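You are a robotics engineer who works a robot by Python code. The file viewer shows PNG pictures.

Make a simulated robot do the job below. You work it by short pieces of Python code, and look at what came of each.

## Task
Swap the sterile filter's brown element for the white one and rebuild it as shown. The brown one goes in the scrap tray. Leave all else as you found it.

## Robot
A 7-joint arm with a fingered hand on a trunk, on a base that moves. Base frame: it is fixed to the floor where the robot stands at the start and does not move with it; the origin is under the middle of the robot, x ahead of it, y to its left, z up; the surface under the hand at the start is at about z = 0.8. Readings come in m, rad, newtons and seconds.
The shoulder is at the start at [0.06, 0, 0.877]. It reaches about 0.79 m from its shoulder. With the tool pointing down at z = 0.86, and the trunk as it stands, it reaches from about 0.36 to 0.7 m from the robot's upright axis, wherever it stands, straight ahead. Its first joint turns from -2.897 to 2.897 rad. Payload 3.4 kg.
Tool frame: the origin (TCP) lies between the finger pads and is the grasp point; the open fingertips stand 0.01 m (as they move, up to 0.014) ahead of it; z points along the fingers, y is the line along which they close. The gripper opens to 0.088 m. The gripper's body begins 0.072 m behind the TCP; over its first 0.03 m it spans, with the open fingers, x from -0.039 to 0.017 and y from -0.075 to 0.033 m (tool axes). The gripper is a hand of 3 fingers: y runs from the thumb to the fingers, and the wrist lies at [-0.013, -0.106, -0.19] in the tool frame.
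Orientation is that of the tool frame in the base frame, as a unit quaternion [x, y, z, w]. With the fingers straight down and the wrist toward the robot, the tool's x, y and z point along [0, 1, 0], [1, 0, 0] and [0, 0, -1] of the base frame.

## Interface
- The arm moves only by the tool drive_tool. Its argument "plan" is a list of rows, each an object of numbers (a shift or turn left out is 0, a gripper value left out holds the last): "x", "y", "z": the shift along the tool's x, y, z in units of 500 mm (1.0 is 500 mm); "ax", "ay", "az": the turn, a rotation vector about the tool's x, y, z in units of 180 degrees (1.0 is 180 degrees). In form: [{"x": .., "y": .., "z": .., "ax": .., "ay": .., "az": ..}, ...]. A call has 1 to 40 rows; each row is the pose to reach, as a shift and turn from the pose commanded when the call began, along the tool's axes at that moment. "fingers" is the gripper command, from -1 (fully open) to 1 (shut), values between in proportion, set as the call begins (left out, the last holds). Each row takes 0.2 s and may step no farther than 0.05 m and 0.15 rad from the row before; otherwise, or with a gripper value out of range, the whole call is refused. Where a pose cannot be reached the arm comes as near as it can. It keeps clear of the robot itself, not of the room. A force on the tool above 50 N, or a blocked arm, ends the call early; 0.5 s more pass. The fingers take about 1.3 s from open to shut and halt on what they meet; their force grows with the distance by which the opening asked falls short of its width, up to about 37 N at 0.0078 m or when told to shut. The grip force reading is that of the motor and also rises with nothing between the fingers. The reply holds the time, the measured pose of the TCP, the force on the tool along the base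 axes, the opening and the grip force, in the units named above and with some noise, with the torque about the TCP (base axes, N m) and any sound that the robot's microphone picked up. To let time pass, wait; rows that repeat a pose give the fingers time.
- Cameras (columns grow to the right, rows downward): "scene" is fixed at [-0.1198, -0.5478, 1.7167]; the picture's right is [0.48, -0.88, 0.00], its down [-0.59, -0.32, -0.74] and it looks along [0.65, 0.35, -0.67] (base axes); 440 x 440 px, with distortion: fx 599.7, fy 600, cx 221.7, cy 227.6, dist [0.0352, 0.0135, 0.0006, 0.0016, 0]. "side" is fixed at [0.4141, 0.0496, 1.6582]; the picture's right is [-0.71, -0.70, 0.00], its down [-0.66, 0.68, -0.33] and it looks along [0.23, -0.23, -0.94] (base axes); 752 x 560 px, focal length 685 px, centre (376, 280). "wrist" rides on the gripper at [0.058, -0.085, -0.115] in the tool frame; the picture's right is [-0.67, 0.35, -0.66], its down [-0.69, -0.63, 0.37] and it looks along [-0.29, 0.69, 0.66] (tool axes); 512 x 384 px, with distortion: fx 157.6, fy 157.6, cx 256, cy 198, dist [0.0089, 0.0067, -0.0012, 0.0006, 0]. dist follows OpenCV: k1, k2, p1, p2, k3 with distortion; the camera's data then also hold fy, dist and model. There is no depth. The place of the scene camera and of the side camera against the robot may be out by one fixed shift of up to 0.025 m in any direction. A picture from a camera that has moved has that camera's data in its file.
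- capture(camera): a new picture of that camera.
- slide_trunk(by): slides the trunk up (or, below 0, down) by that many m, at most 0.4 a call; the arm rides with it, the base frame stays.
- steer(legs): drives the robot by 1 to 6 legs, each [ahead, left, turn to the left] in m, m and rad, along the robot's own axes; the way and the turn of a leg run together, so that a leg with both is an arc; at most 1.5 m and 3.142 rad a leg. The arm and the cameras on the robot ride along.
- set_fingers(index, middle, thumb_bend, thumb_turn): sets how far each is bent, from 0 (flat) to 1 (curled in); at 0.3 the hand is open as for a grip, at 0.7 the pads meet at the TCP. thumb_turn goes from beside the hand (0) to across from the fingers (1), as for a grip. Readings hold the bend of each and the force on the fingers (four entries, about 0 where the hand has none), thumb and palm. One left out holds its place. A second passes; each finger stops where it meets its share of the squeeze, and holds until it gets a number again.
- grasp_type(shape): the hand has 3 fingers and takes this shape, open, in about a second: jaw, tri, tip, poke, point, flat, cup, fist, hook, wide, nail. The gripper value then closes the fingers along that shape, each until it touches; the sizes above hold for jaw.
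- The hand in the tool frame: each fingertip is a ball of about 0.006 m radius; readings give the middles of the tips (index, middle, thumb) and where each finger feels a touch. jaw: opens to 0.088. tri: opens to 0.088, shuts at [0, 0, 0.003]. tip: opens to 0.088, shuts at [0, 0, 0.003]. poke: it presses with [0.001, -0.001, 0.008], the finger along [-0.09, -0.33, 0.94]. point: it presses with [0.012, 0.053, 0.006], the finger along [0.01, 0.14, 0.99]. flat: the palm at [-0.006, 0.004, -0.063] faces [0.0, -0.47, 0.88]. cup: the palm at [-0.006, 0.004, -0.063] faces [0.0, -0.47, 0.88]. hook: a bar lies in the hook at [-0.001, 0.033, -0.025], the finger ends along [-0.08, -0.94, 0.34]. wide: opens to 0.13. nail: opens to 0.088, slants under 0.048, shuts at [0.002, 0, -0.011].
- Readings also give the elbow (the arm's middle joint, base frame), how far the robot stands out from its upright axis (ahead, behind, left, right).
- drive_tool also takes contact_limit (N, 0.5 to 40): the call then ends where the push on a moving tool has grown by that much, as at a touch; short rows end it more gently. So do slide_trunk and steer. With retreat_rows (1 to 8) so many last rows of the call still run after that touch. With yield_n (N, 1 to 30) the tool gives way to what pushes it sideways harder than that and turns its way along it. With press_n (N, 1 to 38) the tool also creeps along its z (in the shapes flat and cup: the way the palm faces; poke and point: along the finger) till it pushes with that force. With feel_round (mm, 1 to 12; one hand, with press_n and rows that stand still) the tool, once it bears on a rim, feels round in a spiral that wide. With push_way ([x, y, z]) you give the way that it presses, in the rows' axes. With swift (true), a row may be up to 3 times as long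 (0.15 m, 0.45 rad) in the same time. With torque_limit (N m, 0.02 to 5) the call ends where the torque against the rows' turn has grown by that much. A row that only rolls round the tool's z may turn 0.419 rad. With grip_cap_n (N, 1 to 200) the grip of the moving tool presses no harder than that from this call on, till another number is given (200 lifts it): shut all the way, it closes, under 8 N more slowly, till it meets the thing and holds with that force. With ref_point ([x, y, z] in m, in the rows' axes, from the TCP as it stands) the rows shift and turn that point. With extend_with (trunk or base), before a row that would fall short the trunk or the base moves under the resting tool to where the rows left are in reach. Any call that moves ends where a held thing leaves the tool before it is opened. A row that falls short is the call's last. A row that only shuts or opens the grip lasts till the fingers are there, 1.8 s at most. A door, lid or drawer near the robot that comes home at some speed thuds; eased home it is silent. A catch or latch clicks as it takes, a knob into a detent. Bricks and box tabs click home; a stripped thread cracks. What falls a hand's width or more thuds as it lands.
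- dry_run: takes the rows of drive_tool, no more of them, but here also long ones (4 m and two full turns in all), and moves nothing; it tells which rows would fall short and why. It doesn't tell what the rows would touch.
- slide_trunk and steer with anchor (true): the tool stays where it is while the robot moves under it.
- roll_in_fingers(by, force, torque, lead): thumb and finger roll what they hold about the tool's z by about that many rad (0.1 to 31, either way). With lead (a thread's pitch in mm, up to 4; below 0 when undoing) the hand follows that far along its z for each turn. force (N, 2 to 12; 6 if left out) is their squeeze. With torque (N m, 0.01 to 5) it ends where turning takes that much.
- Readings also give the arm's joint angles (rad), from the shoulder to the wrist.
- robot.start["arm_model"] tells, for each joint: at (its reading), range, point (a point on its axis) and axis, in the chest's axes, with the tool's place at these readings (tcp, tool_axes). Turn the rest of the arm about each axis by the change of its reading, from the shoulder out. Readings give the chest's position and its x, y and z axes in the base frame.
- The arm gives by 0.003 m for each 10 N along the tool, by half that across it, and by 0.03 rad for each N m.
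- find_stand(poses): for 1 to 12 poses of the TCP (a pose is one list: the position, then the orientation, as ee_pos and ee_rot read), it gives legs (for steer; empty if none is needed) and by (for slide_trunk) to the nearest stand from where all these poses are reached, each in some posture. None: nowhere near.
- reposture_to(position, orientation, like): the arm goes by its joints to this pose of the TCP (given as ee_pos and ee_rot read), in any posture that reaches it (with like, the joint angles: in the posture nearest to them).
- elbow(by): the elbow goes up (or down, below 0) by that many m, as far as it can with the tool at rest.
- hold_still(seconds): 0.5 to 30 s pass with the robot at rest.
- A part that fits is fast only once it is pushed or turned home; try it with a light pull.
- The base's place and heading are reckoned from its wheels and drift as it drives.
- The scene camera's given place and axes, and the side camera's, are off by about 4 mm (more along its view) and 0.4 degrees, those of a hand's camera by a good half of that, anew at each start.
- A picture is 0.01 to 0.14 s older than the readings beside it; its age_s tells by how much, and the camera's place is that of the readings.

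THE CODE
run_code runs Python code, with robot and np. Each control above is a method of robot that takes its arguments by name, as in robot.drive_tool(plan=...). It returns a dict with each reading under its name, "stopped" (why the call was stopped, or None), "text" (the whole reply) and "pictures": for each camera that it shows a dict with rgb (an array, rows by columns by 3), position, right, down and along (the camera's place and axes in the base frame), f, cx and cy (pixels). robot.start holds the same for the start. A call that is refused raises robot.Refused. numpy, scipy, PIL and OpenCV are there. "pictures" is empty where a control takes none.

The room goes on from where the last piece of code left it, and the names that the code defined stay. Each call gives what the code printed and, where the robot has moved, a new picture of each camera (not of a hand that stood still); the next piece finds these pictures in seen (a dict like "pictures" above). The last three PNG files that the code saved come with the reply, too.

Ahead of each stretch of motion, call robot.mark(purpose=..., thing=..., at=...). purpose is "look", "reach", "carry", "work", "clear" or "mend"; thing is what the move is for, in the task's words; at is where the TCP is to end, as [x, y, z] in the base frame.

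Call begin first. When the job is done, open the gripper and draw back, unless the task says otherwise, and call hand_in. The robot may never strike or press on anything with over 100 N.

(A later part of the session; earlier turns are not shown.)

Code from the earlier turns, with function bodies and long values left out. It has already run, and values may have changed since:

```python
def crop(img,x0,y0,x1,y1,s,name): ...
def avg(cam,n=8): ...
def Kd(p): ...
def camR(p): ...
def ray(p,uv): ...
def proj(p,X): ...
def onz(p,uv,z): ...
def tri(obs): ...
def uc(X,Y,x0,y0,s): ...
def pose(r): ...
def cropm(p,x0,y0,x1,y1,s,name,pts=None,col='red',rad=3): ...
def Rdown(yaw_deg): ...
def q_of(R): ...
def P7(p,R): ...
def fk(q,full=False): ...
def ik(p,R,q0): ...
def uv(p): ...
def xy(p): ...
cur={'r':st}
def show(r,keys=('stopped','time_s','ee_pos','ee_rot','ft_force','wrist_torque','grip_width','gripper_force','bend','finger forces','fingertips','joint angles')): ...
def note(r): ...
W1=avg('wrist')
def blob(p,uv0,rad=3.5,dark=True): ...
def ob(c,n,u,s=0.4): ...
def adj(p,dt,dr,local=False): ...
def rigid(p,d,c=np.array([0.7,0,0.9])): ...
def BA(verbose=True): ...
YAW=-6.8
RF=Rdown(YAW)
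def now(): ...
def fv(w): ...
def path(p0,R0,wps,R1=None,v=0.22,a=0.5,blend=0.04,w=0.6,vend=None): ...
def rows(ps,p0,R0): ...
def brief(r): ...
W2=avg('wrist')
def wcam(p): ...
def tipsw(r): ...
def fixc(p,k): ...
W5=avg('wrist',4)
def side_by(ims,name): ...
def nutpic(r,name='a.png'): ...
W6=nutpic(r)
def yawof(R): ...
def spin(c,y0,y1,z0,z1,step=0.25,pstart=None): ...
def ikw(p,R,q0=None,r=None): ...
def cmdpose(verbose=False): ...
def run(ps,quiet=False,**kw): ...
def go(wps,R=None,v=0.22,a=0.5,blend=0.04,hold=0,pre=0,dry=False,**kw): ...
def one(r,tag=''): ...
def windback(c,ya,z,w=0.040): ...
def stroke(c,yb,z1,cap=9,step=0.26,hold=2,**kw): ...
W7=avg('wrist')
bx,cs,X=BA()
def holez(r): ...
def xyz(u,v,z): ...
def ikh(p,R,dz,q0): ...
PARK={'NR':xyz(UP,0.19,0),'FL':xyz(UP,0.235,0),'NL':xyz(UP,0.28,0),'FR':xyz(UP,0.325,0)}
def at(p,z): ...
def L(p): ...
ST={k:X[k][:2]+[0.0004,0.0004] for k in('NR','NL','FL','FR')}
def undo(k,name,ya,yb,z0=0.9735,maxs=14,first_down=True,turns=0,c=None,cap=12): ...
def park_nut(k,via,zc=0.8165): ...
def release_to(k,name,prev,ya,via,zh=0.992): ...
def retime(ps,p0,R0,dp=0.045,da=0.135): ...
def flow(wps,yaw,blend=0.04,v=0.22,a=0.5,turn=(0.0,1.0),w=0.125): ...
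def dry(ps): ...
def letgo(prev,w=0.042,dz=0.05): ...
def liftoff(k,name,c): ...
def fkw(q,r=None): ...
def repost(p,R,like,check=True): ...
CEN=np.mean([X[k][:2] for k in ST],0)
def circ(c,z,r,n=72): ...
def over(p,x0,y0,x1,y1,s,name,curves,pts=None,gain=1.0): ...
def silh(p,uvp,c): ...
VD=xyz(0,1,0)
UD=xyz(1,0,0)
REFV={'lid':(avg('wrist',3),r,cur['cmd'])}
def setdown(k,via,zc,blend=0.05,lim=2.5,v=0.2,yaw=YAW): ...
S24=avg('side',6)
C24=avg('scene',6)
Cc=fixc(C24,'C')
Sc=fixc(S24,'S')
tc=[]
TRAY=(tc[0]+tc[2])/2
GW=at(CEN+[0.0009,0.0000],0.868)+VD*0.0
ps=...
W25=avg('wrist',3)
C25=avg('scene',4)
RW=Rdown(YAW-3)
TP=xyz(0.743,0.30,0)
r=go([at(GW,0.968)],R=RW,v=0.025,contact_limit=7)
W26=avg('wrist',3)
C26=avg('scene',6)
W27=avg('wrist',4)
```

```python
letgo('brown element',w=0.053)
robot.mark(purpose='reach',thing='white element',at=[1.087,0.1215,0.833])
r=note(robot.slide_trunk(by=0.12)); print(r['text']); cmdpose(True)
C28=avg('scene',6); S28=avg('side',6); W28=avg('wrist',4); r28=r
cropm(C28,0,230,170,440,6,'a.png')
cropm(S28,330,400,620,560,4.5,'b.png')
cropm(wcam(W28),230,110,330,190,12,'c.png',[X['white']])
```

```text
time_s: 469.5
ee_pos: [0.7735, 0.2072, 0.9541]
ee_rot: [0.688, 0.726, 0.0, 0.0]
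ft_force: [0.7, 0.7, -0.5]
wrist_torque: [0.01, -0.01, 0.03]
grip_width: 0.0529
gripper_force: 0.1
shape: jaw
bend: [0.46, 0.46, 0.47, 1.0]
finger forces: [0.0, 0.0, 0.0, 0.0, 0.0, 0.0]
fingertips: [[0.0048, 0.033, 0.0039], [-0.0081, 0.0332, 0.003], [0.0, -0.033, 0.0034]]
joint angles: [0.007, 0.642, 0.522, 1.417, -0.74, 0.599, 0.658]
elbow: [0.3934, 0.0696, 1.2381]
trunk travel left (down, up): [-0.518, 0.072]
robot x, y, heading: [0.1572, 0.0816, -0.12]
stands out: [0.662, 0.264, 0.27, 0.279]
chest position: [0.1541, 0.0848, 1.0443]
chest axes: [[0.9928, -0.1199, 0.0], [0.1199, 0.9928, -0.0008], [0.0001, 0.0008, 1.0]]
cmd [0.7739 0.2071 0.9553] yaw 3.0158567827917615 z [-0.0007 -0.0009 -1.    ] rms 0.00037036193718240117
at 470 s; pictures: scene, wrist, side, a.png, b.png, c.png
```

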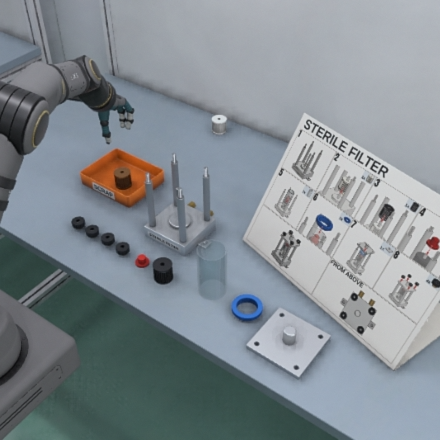

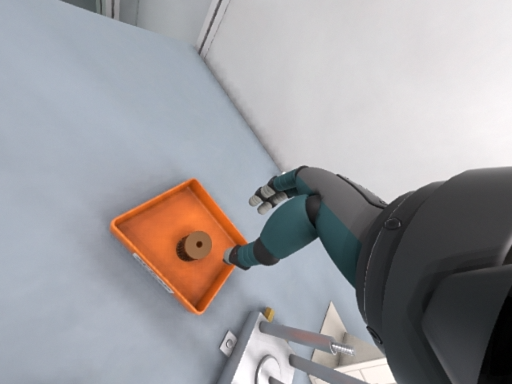

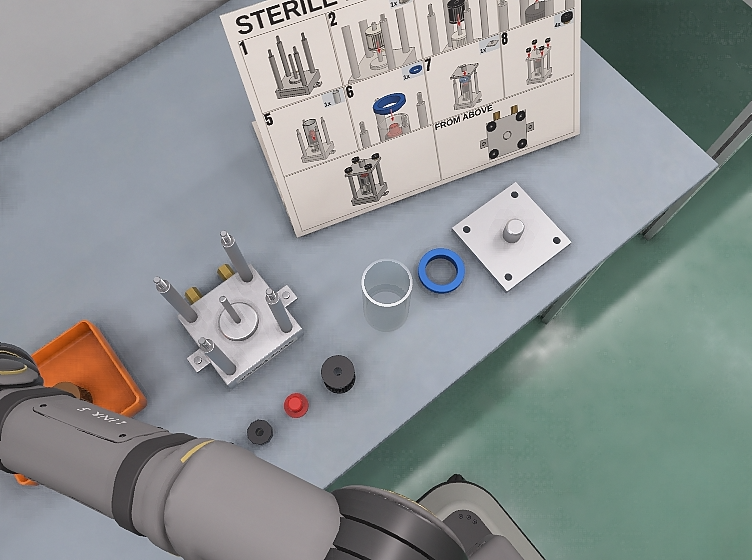

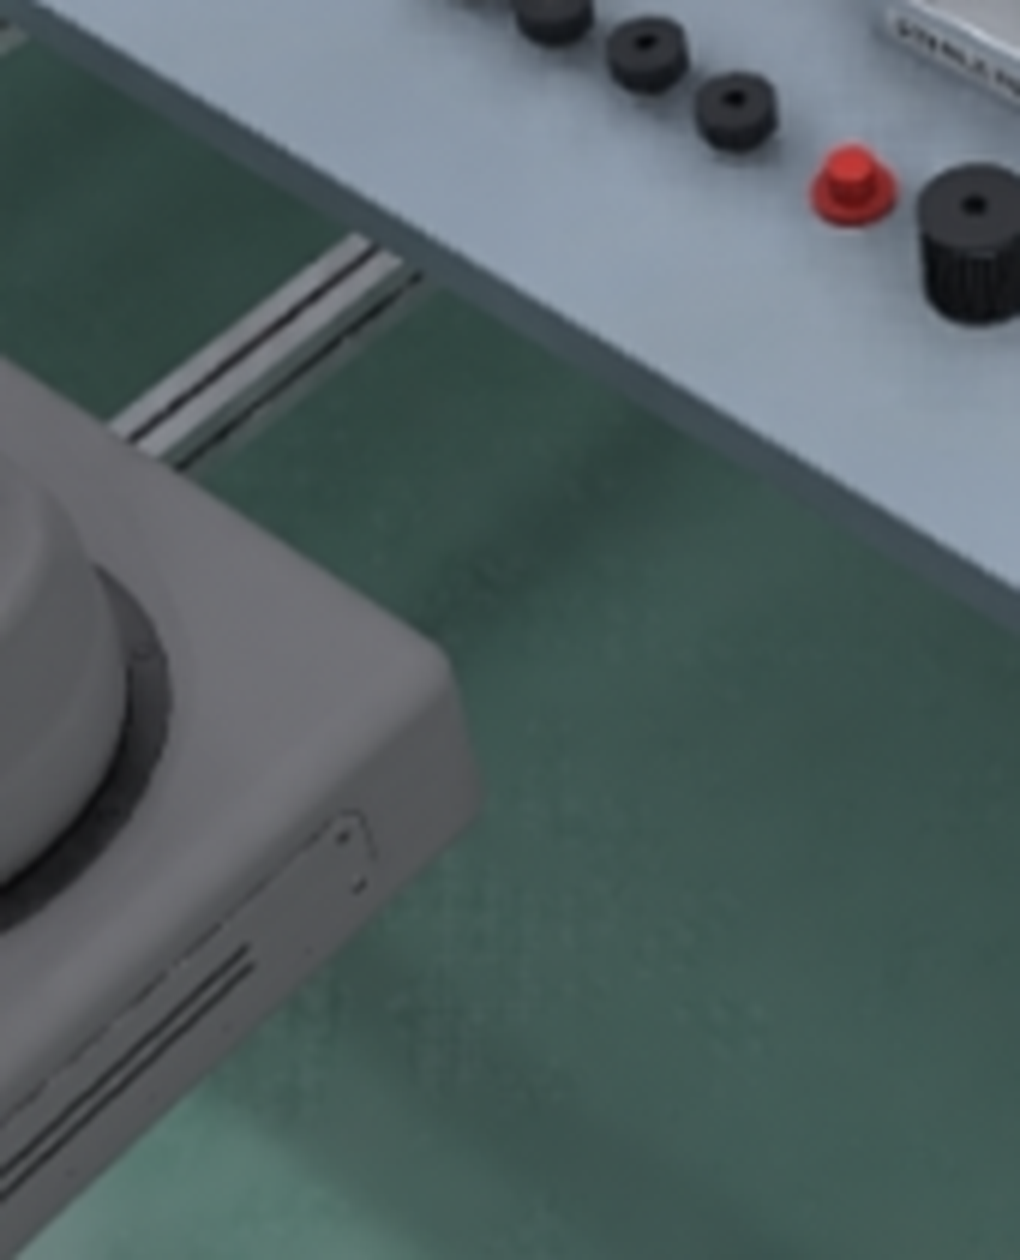

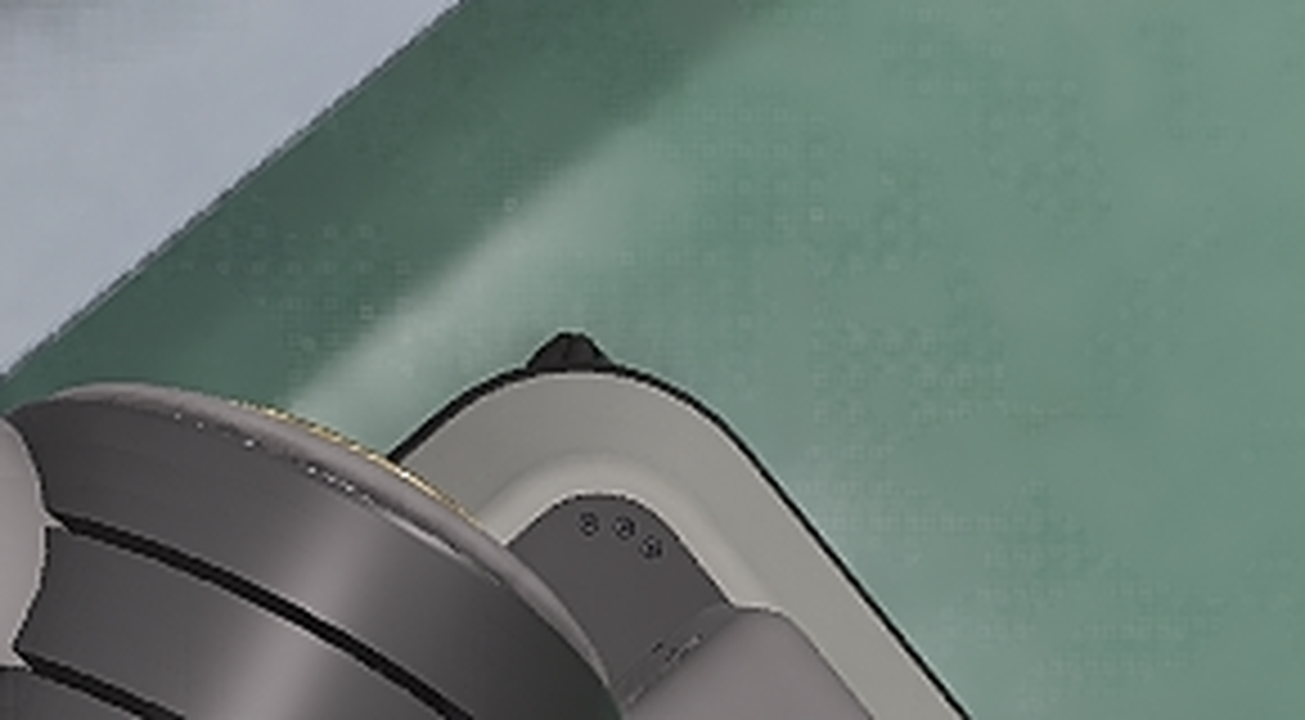

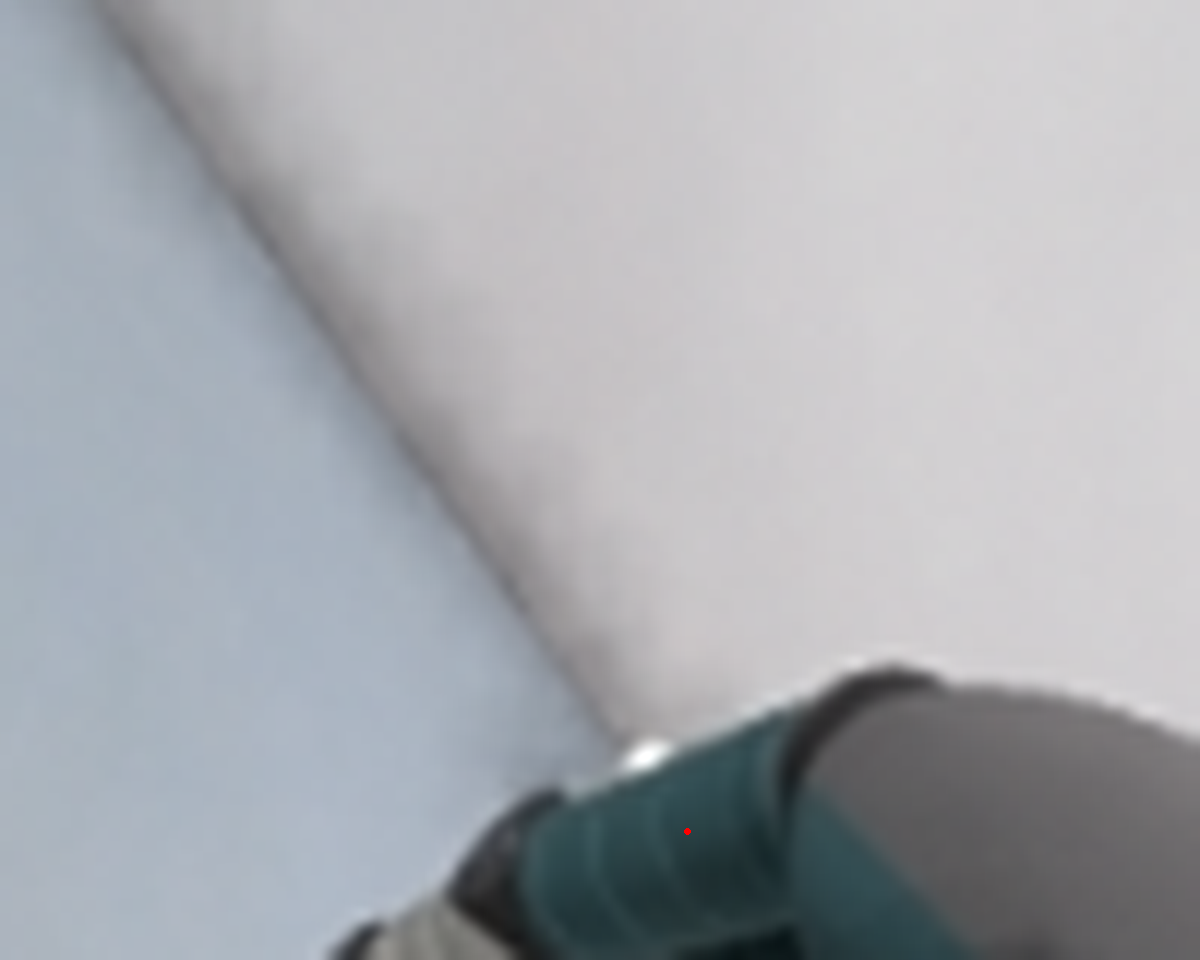

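```python
Cc=fixc(C28,'C'); Sc=fixc(S28,'S')
Pt=onz(Cc,uc(445,660,0,230,6),0.891); print('plate top corner',uv(Pt),'bottom',silh(Cc,uc(478,818,0,230,6),Pt))
print('plate in side',uv(onz(Sc,uc(775,605,330,400,4.5),0.891)))
for u in [(40,0),(520,292),(1015,585)]: print('table edge',uv(onz(Cc,uc(*u,0,230,6),0.7995)))
for u in [(237,559),(470,370)]: print('table edge S',uv(onz(Sc,np.array(u,float),0.7995)))
for u in [(110,74),(285,140)]: print('wall',uv(onz(Cc,np.array(u,float),0.7995)))
for u in [(105,10),(615,745)]: print('wall W',uv(onz(wcam(W28),uc(*u,230,110,12),0.7995)))
for u in [(0,140),(225,3)]: print('wall S',uv(onz(Sc,np.array(u,float),0.7995)))
obsw=[(Cc,uc(432,340,195,100,18)),(wcam(W27),uc(773,428,130,50,4)),(wcam(W1),uc(760,143,125,60,8)),(wcam(REFV['bowlpark'][0]),uc(795,100,60,0,5)),(wcam(W2),blob(W2,(221,95),2.2))]
PW,e=tri(obsw); print('white top',PW,uv(PW),e)
curves=[]
for a in (0.04,0.06,0.08,0.10,0.12):
    curves.append(np.array([xyz(0.143+a,0.103-0.06,z) for z in (0.81,0.3)]))
over(Cc,0,280,150,440,6,'a.png',curves)
side_by([cropm(W7,190,320,320,384,6,None),cropm(W6,0,40,90,240,4,None)],'b.png')
cropm(W5,0,150,100,270,8,'c.png')
```

```text
plate top corner [ 0.3107 -0.0005  0.891 ] bottom (0.0025, 0.8183)
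plate in side [0.3168 0.0051 0.891 ]
table edge [0.4743 0.4036 0.7995]
table edge [0.4731 0.155  0.7995]
table edge [ 0.4748 -0.0607  0.7995]
table edge S [0.4739 0.2475 0.7995]
table edge S [ 0.4724 -0.1035  0.7995]
wall [1.1261 0.7127 0.7995]
wall [1.1341 0.0869 0.7995]
wall W [1.1366 0.5129 0.7995]
wall W [1.1342 0.2713 0.7995]
wall S [1.1292 0.1958 0.7995]
wall S [ 1.1277 -0.1846  0.7995]
white top [1.0933 0.1234 0.8373] [1.0701 0.2558 0.8373] [array([ 0.48, -0.21]), array([0.3 , 0.05]), array([-0.22,  0.52]), array([-0.3 , -0.51]), array([-0.19, -0.31])]
at 470 s; pictures: a.png, b.png, c.png
```

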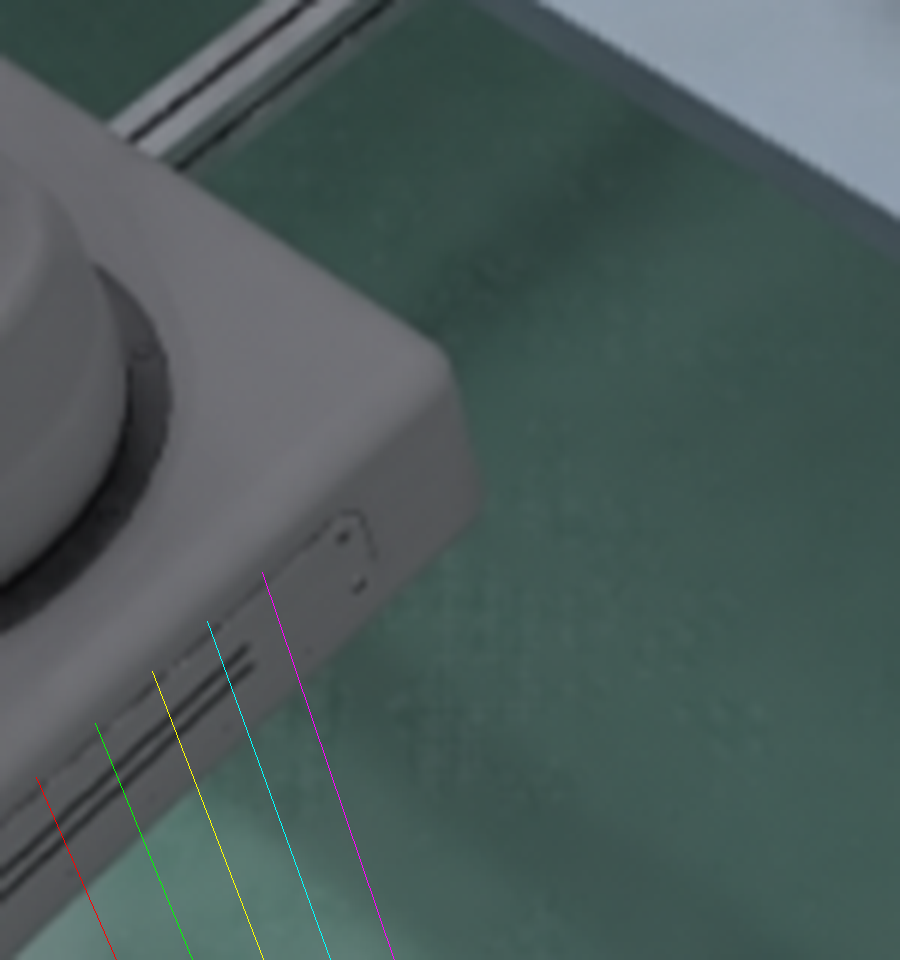

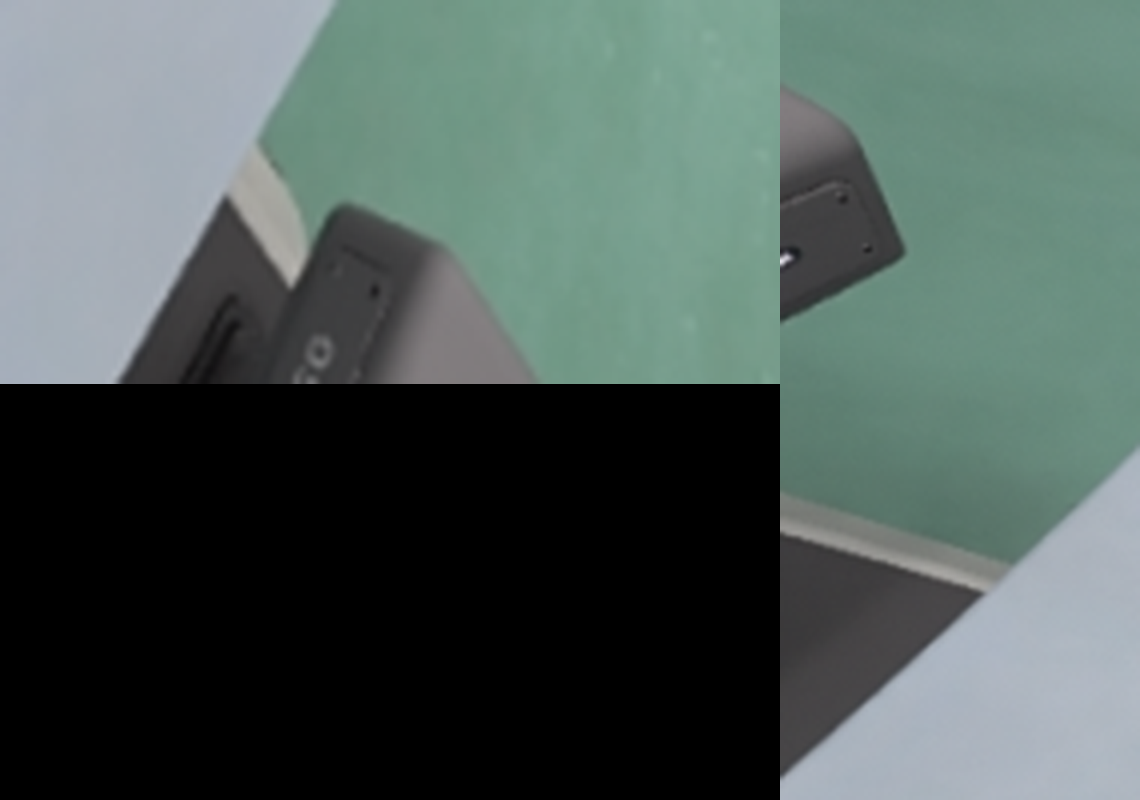

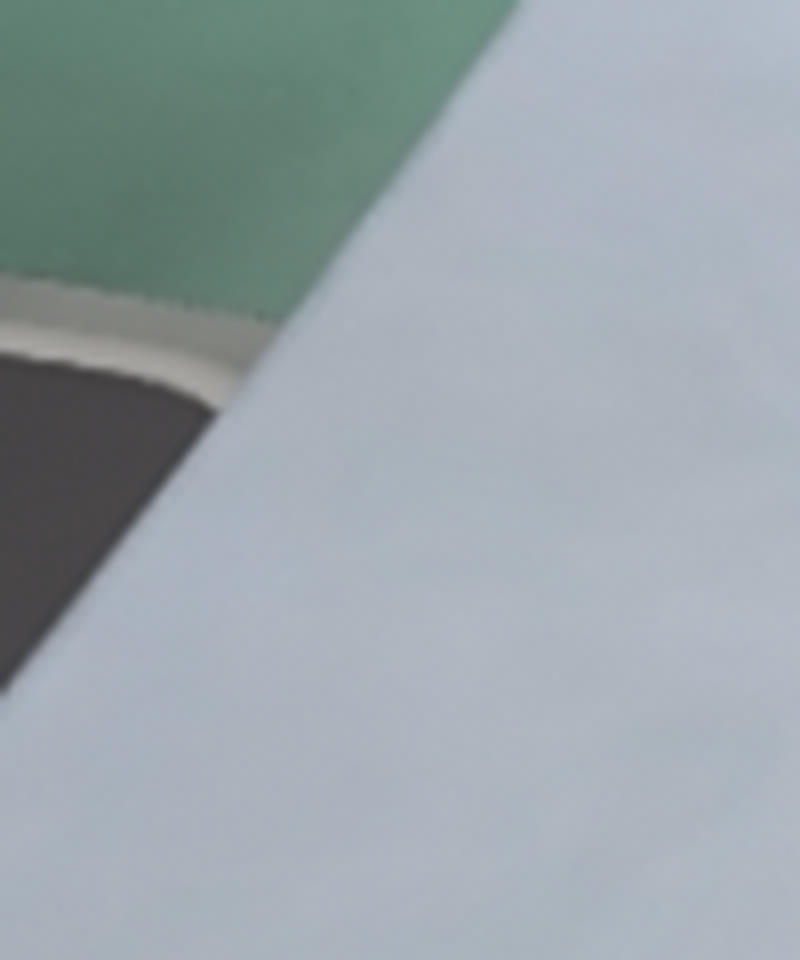

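```python
STAND1=(np.array(cur['r']['robot x, y, heading']),np.array(cur['r']['chest position']))
r=note(robot.slide_trunk(by=0.03))
r=note(robot.steer(legs=[[0.235,0.135,0.0]])); print(r['text']); cmdpose(True)
print('axis',uv(r['chest position']))
C29=avg('scene',6); S29=avg('side',6); W29=avg('wrist',4); r29=r
cropm(wcam(W29),0,0,512,384,2.5,'a.png',[PW])
```

```text
time_s: 472.6
ee_pos: [1.0185, 0.3154, 0.9844]
ee_rot: [0.687, 0.726, 0.0, -0.001]
ft_force: [0.0, -0.2, 0.1]
wrist_torque: [-0.01, 0.0, 0.01]
grip_width: 0.0529
gripper_force: 0.0
shape: jaw
bend: [0.46, 0.46, 0.47, 1.0]
finger forces: [0.0, 0.1, 0.1, 0.0, 0.0, 0.1]
fingertips: [[0.0048, 0.033, 0.0039], [-0.0081, 0.0332, 0.003], [0.0, -0.033, 0.0034]]
joint angles: [0.012, 0.646, 0.532, 1.415, -0.749, 0.604, 0.661]
elbow: [0.6386, 0.1764, 1.2649]
trunk travel left (down, up): [-0.549, 0.041]
robot x, y, heading: [0.4016, 0.1892, -0.117]
stands out: [0.662, 0.273, 0.28, 0.278]
chest position: [0.3991, 0.191, 1.0755]
chest axes: [[0.993, -0.1181, -0.0001], [0.1181, 0.993, -0.0009], [0.0002, 0.0009, 1.0]]
cmd [1.019  0.3143 0.9853] yaw 3.1834832892104235 z [-0.0002  0.0005 -1.    ] rms 0.0004135440242554394
axis [0.3728 0.2382 1.0755]
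at 473 s; pictures: scene, wrist, side, a.png
```

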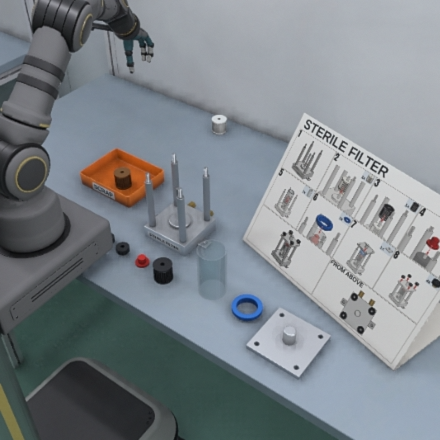

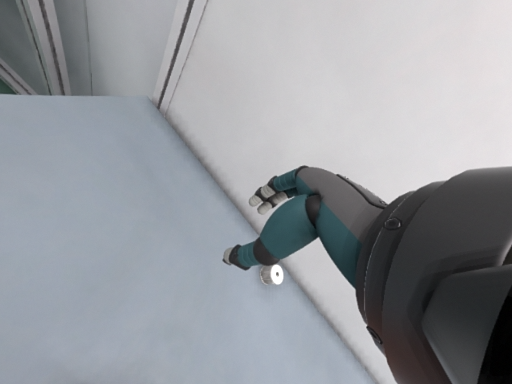

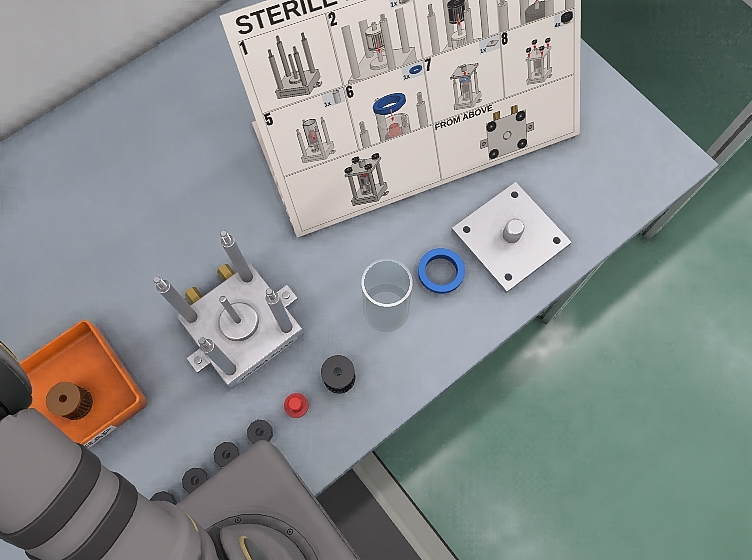

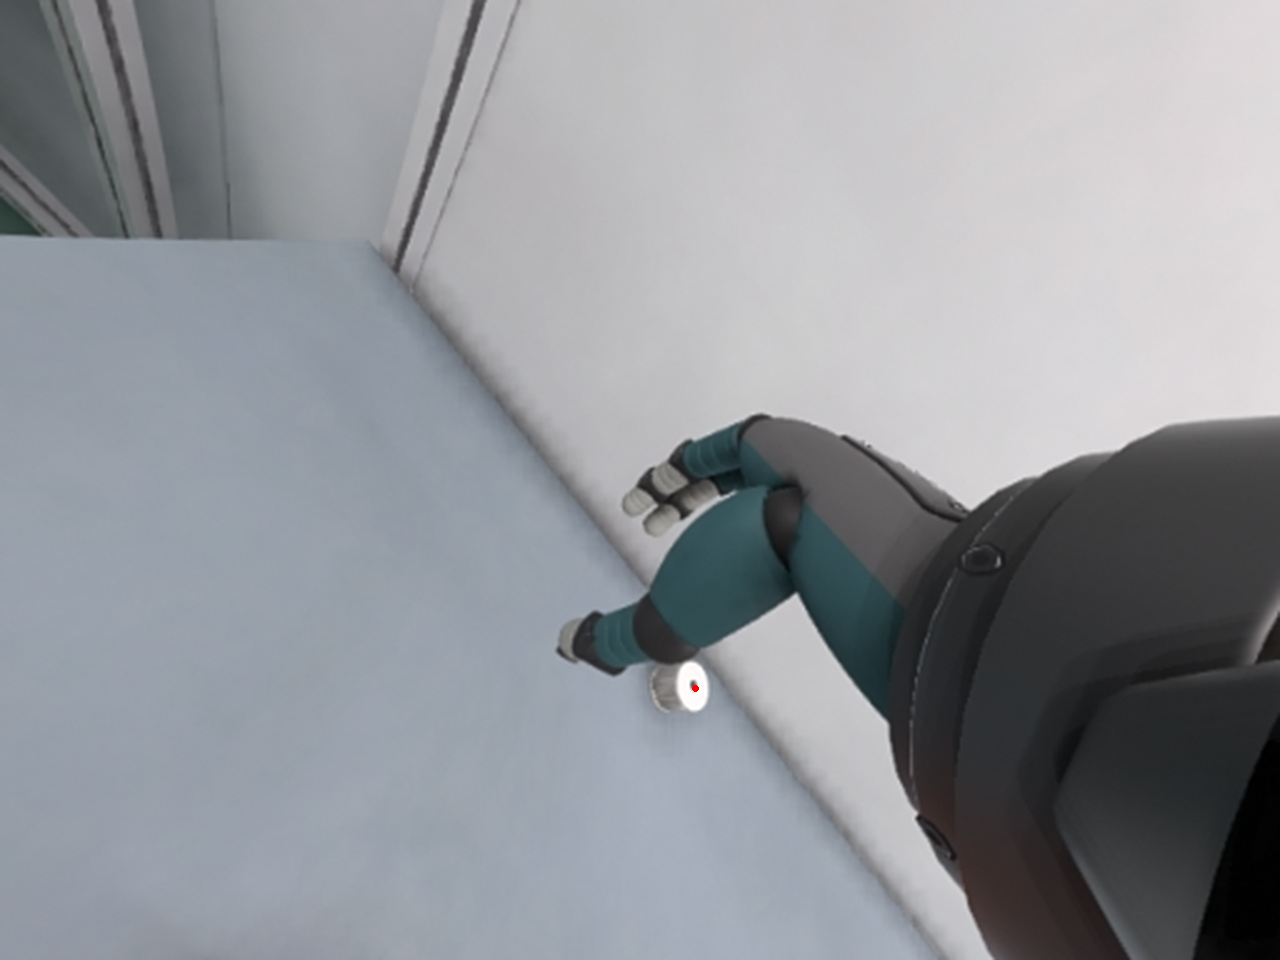

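```python
u=blob(W29,(277,273.5),3); PW2=onz(wcam(W29),u,0.8375); print(u,PW2,PW2-PW)
for q in [(500,412),(800,787),(935,950)]: print('wall',uv(onz(wcam(W29),uc(*q,0,0,2.5),0.7995)))
ps=flow([at(PW2-UD*0.01,0.95),at(PW2-UD*0.002,0.868)],YAW,blend=0.06,a=0.35)
print(ikw(at(PW2,0.833),RF))
dry(ps+[(at(PW2,0.833),RF)])
r=run(ps,fingers=fv(0.054)); print(r['chest position'],r['elbow'])
W30=avg('wrist',4); C30=avg('scene',6); r30=r
over(wcam(W30),180,170,290,280,9,'a.png',[circ(PW2,0.8375,0.0198)],list(tipsw(r)))
cropm(C30,170,50,260,150,9,'b.png')
```

```text
[276.9251 273.6183] [1.0939 0.127  0.8375] [0.0006 0.0035 0.0002]
wall [1.1239 0.5582 0.7995]
wall [1.1245 0.0338 0.7995]
wall [ 1.1321 -0.2702  0.7995]
(array([ 0.2193,  1.1689,  0.451 ,  1.0077, -0.7882,  0.4404,  0.4571]), np.float64(6.6740503695619725e-06), np.float64(3.1601712031682934e-05))
11 rows: every row is in reach
time_s: 475.1 | ee_pos: [1.091, 0.1269, 0.8677] | ee_rot: [0.747, 0.665, 0.0, -0.003] | ft_force: [-0.1, 0.2, 0.8] | wrist_torque: [0.02, -0.03, 0.0] | grip_width: 0.0547 | gripper_force: 0.1 | bend: [0.46, 0.46, 0.45, 1.0] | finger forces: [0.0, 0.0, 0.0, 0.0, 0.1, 0.0] | fingertips: [[0.0048, 0.033, 0.0039], [-0.0081, 0.0332, 0.003], [0.0002, -0.0336, 0.0027]] | joint angles: [0.218, 1.079, 0.433, 1.042, -0.677, 0.48, 0.382] | joints allow a turn about the tool's z of: [0.873, -0.698]
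[0.399, 0.1905, 1.0755] [0.6961, 0.1156, 1.1724]
at 475 s; pictures: scene, wrist, side, a.png, b.png
```

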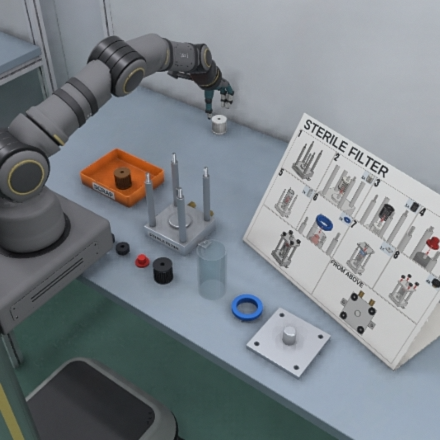

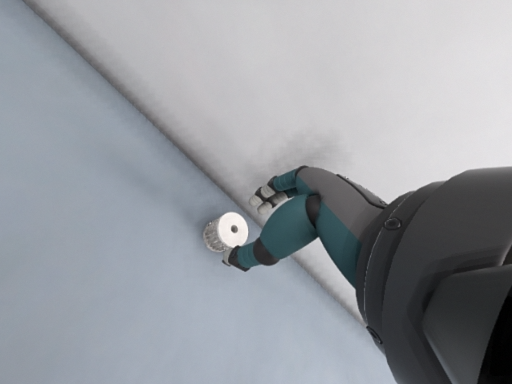

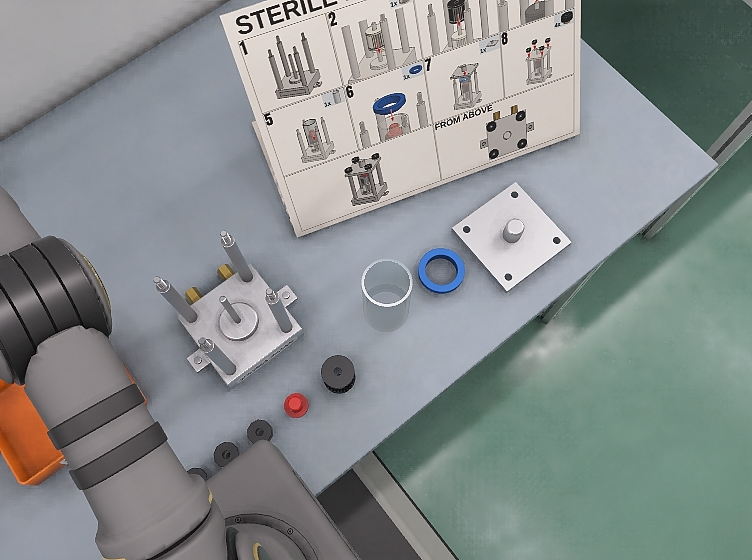

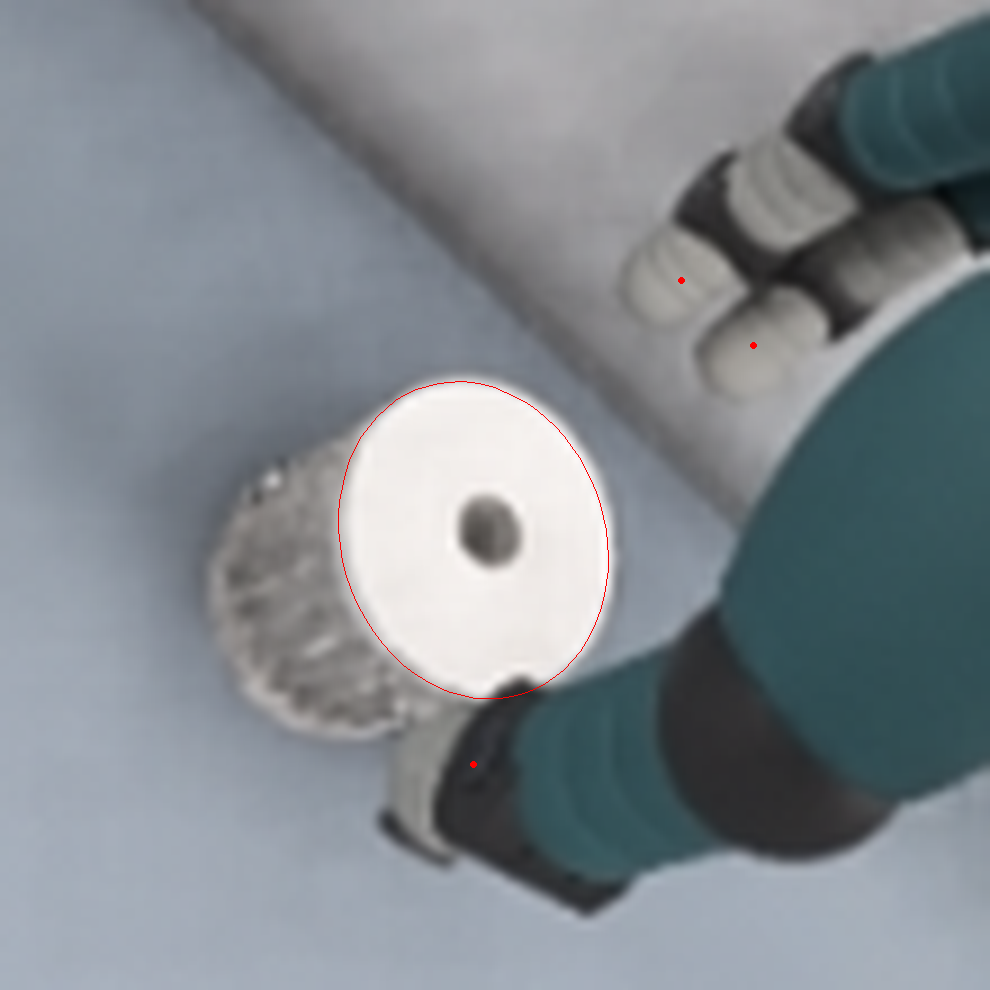

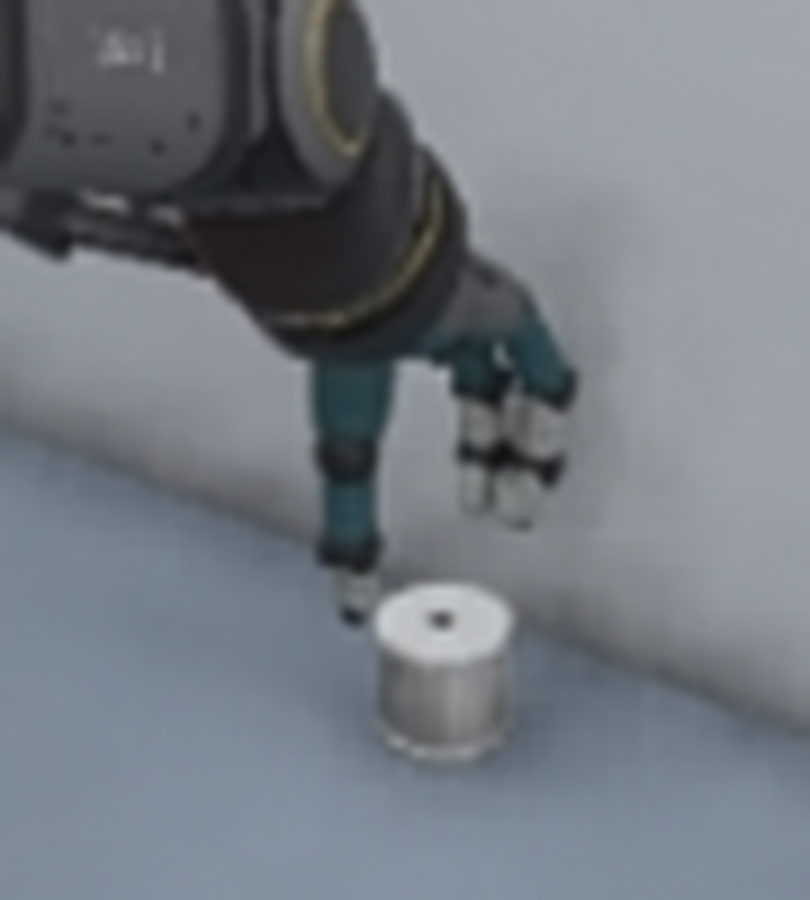

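```python
u=blob(W30,(234,228.5),6); PW3=onz(wcam(W30),u,0.8375); print(PW3)
g=at(PW3+VD*0.0005,0.8328)
r=go([at(g,0.85),g],v=0.025,blend=0.008,contact_limit=3); print(r['chest position'])
if not r['stopped']:
    r=run([cur['cmd']]*4,fingers=1,grip_cap_n=10)
W31=avg('wrist',4); REFV['white']=(W31,r,cur['cmd'])
side_by([cropm(W26,180,170,290,280,7,None),cropm(W31,180,170,290,280,7,None)],'a.png')
```

```text
[1.0944 0.1263 0.8375]
time_s: 477.3 | ee_pos: [1.0946, 0.1267, 0.8324] | ee_rot: [0.746, 0.666, -0.001, -0.002] | ft_force: [0.6, -0.2, -0.4] | wrist_torque: [0.01, -0.03, 0.02] | grip_width: 0.0547 | gripper_force: 0.2 | bend: [0.46, 0.46, 0.45, 1.0] | finger forces: [0.0, 0.0, 0.0, 0.1, 0.0, 0.0] | fingertips: [[0.0048, 0.033, 0.0039], [-0.0081, 0.0332, 0.003], [0.0002, -0.0336, 0.0027]] | joint angles: [0.192, 1.168, 0.4, 0.991, -0.686, 0.433, 0.391] | joints allow a turn about the tool's z of: [0.873, -0.698]
[0.399, 0.1905, 1.0755]
time_s: 479.2 | ee_pos: [1.0946, 0.1268, 0.8322] | ee_rot: [0.747, 0.665, -0.001, -0.002] | ft_force: [0.6, -0.1, -0.5] | mean force: [0.13, 0.11, 0.08] | wrist_torque: [-0.01, -0.06, 0.0] | grip_width: 0.0312 | gripper_force: 7.4 | bend: [0.56, 0.57, 0.54, 1.0] | finger forces: [4.5, 2.5, 0.0, 0.1, 6.9, 0.0] | fingertips: [[0.0043, 0.0206, 0.0034], [-0.0087, 0.0216, 0.0024], [-0.0008, -0.0248, 0.0027]] | touch: [[0.0042, 0.0169, 0.0037], [-0.0074, 0.0168, 0.0026], [-0.0007, -0.0213, 0.0032]] | joint angles: [0.192, 1.168, 0.398, 0.991, -0.686, 0.431, 0.391] | joints allow a turn about the tool's z of: [0.873, -0.698]
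at 479 s; pictures: scene, wrist, side, a.png
```

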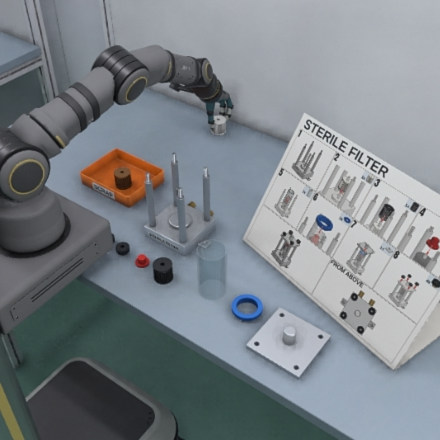

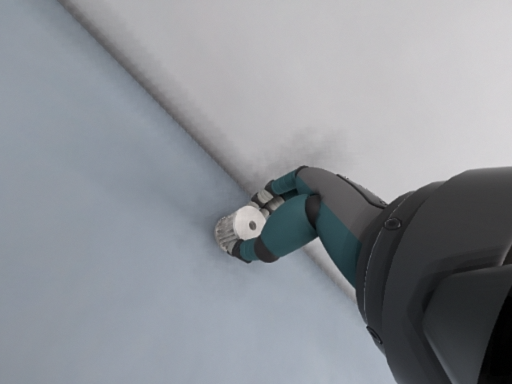

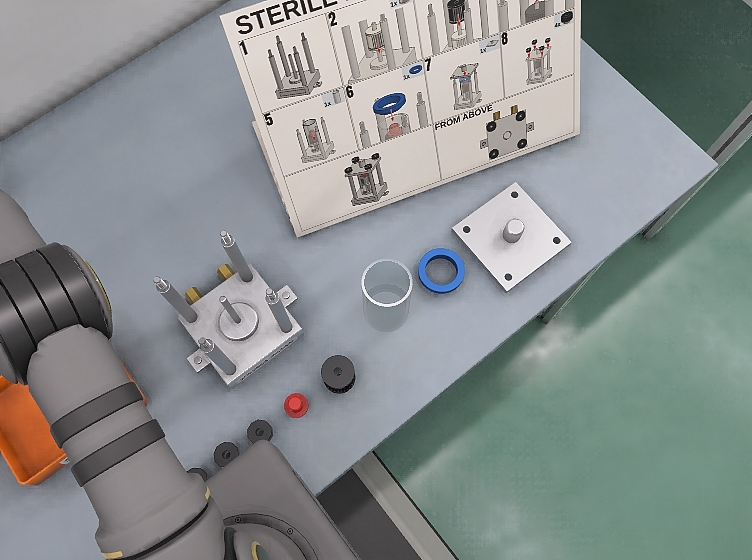

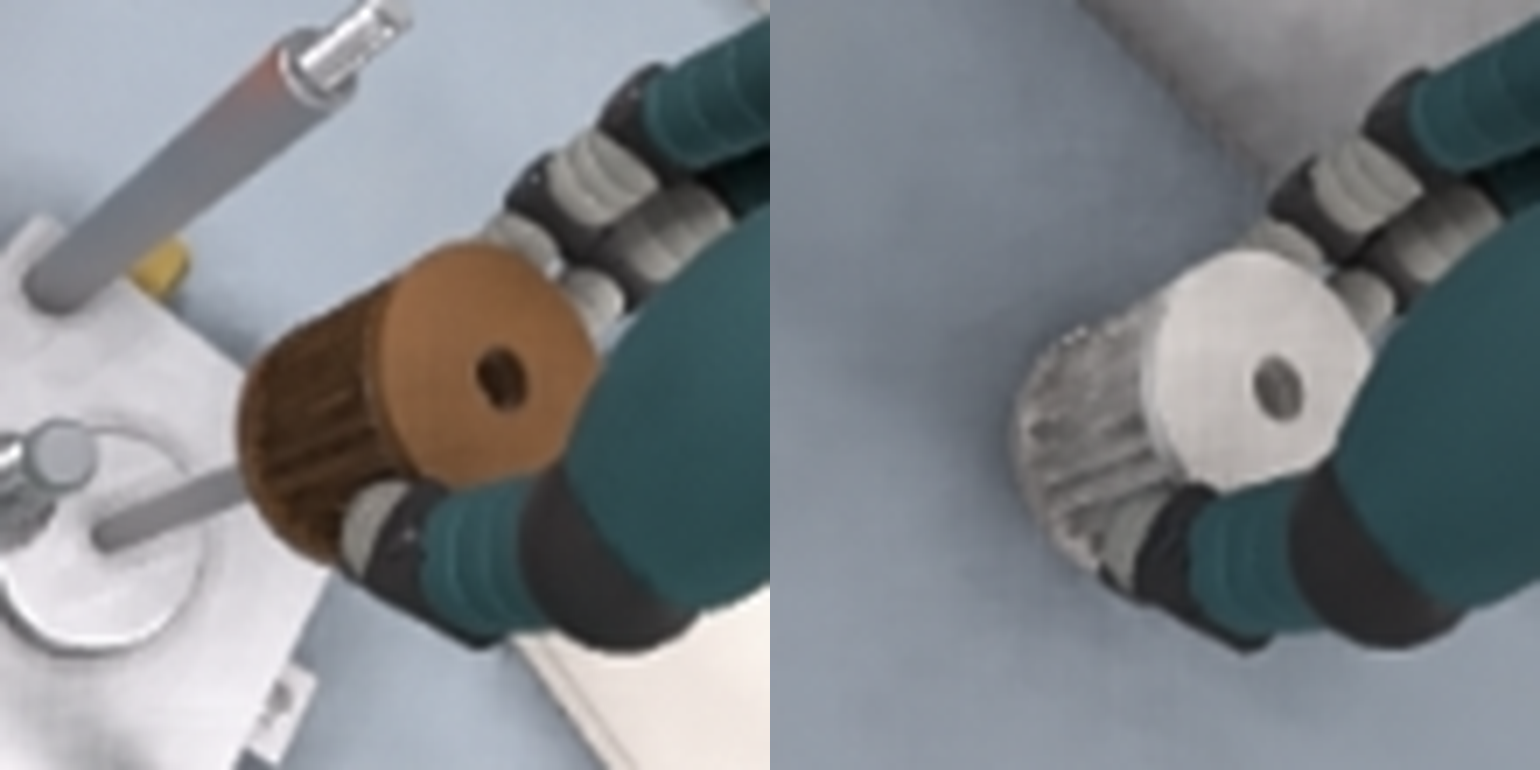

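```python
robot.mark(purpose='carry',thing='white element',at=L(at(CEN,0.868)))
back=STAND1[1][:2]-np.array(cur['r']['chest position'])[:2]
tgt=at(CEN-back,1.175)
ps=flow([at(g-UD*0.003,0.90),tgt],YAW,blend=0.05,a=0.35,v=0.2)
if dry(ps): r=run(ps)
print(r['chest position'],r['elbow'])
W32=avg('wrist',2)
h=r['robot x, y, heading']; d=STAND1[0][:2]-np.array(h[:2]); c_,s_=np.cos(h[2]),np.sin(h[2])
leg=[float(c_*d[0]+s_*d[1]),float(-s_*d[0]+c_*d[1]),0.0]; print(leg)
if r['finger forces'][4]>3:
    r=note(robot.steer(legs=[leg])); print(r['text'])
    if not r['stopped'] and uv(r['chest position'])[0]<0.2:
        r=note(robot.slide_trunk(by=-0.15)); print(r['text'])
cmdpose(True)
W33=avg('wrist',6); C33=avg('scene',6); S33=avg('side',6); r33=r
over(wcam(W33),100,150,300,330,6,'a.png',[circ(CEN,0.835,0.023),circ(CEN,0.9234,0.004)]+[circ(X[k],0.948,0.0065) for k in ST],[at(X[k],0.9705) for k in ST]+[X['bNL'],X['bNR']])
```

```text
13 rows: every row is in reach
time_s: 482.5 | ee_pos: [0.9444, 0.1075, 1.1747] | ee_rot: [0.746, 0.666, 0.0, 0.0] | ft_force: [0.5, 0.1, -0.5] | wrist_torque: [0.0, -0.02, -0.02] | grip_width: 0.0298 | gripper_force: 6.9 | bend: [0.56, 0.56, 0.55, 1.0] | finger forces: [4.1, 3.0, 0.0, 0.0, 6.3, 0.1] | fingertips: [[0.0043, 0.0206, 0.0034], [-0.0082, 0.0211, 0.0037], [-0.0007, -0.0244, 0.0034]] | touch: [[0.0039, 0.0172, 0.0039], [-0.0078, 0.0168, 0.0049], [-0.0016, -0.0218, 0.0027]] | joint angles: [0.768, 0.22, 0.815, 1.401, -0.18, 0.942, 0.037] | joints allow a turn about the tool's z of: [1.571, -1.222]
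[0.3993, 0.1914, 1.0752] [0.5284, 0.137, 1.3249]
[-0.22996998151768605, -0.13537063049552184, 0.0]
time_s: 484.6
ee_pos: [0.6936, -0.0012, 1.1733]
ee_rot: [0.746, 0.666, 0.0, 0.0]
ft_force: [0.6, -0.7, 0.7]
wrist_torque: [-0.02, -0.04, 0.04]
grip_width: 0.0298
gripper_force: 7.0
shape: jaw
bend: [0.56, 0.56, 0.55, 1.0]
finger forces: [4.2, 3.0, 0.0, 0.1, 6.4, 0.1]
fingertips: [[0.0043, 0.0206, 0.0034], [-0.0082, 0.0211, 0.0037], [-0.0007, -0.0244, 0.0034]]
touch: [[0.004, 0.0177, 0.0041], [-0.0075, 0.0172, 0.0044], [-0.0027, -0.0209, 0.0024]]
joint angles: [0.77, 0.218, 0.815, 1.401, -0.178, 0.942, 0.035]
elbow: [0.2784, 0.0296, 1.3226]
trunk travel left (down, up): [-0.549, 0.041]
robot x, y, heading: [0.149, 0.0864, -0.119]
stands out: [0.601, 0.262, 0.271, 0.28]
chest position: [0.149, 0.0822, 1.0747]
chest axes: [[0.9932, -0.1162, 0.0004], [0.1162, 0.9932, -0.0003], [-0.0004, 0.0004, 1.0]]
time_s: 487.0
ee_pos: [0.6959, -0.0021, 1.0248]
ee_rot: [0.746, 0.666, 0.0, 0.0]
ft_force: [0.4, -0.2, -0.6]
wrist_torque: [-0.02, -0.01, 0.02]
grip_width: 0.0303
gripper_force: 7.2
shape: jaw
bend: [0.56, 0.56, 0.54, 1.0]
finger forces: [4.7, 3.1, 0.0, 0.0, 6.9, 0.1]
fingertips: [[0.0043, 0.0206, 0.0034], [-0.0082, 0.0211, 0.0037], [-0.0001, -0.0253, 0.0033]]
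touch: [[0.0039, 0.0176, 0.004], [-0.0082, 0.0175, 0.0045], [-0.0014, -0.0203, 0.0033]]
joint angles: [0.77, 0.22, 0.817, 1.398, -0.182, 0.944, 0.037]
elbow: [0.2794, 0.0285, 1.1729]
trunk travel left (down, up): [-0.399, 0.191]
robot x, y, heading: [0.1491, 0.0864, -0.119]
stands out: [0.602, 0.262, 0.271, 0.28]
chest position: [0.1505, 0.0833, 0.9263]
chest axes: [[0.9932, -0.1163, 0.0003], [0.1163, 0.9932, -0.0004], [-0.0002, 0.0005, 1.0]]
cmd [ 0.6941 -0.0009  1.024 ] yaw -6.522098880331616 z [-0.0001  0.0012 -1.    ] rms 0.0005176940987878973
at 487 s; pictures: scene, wrist, side, a.png
```

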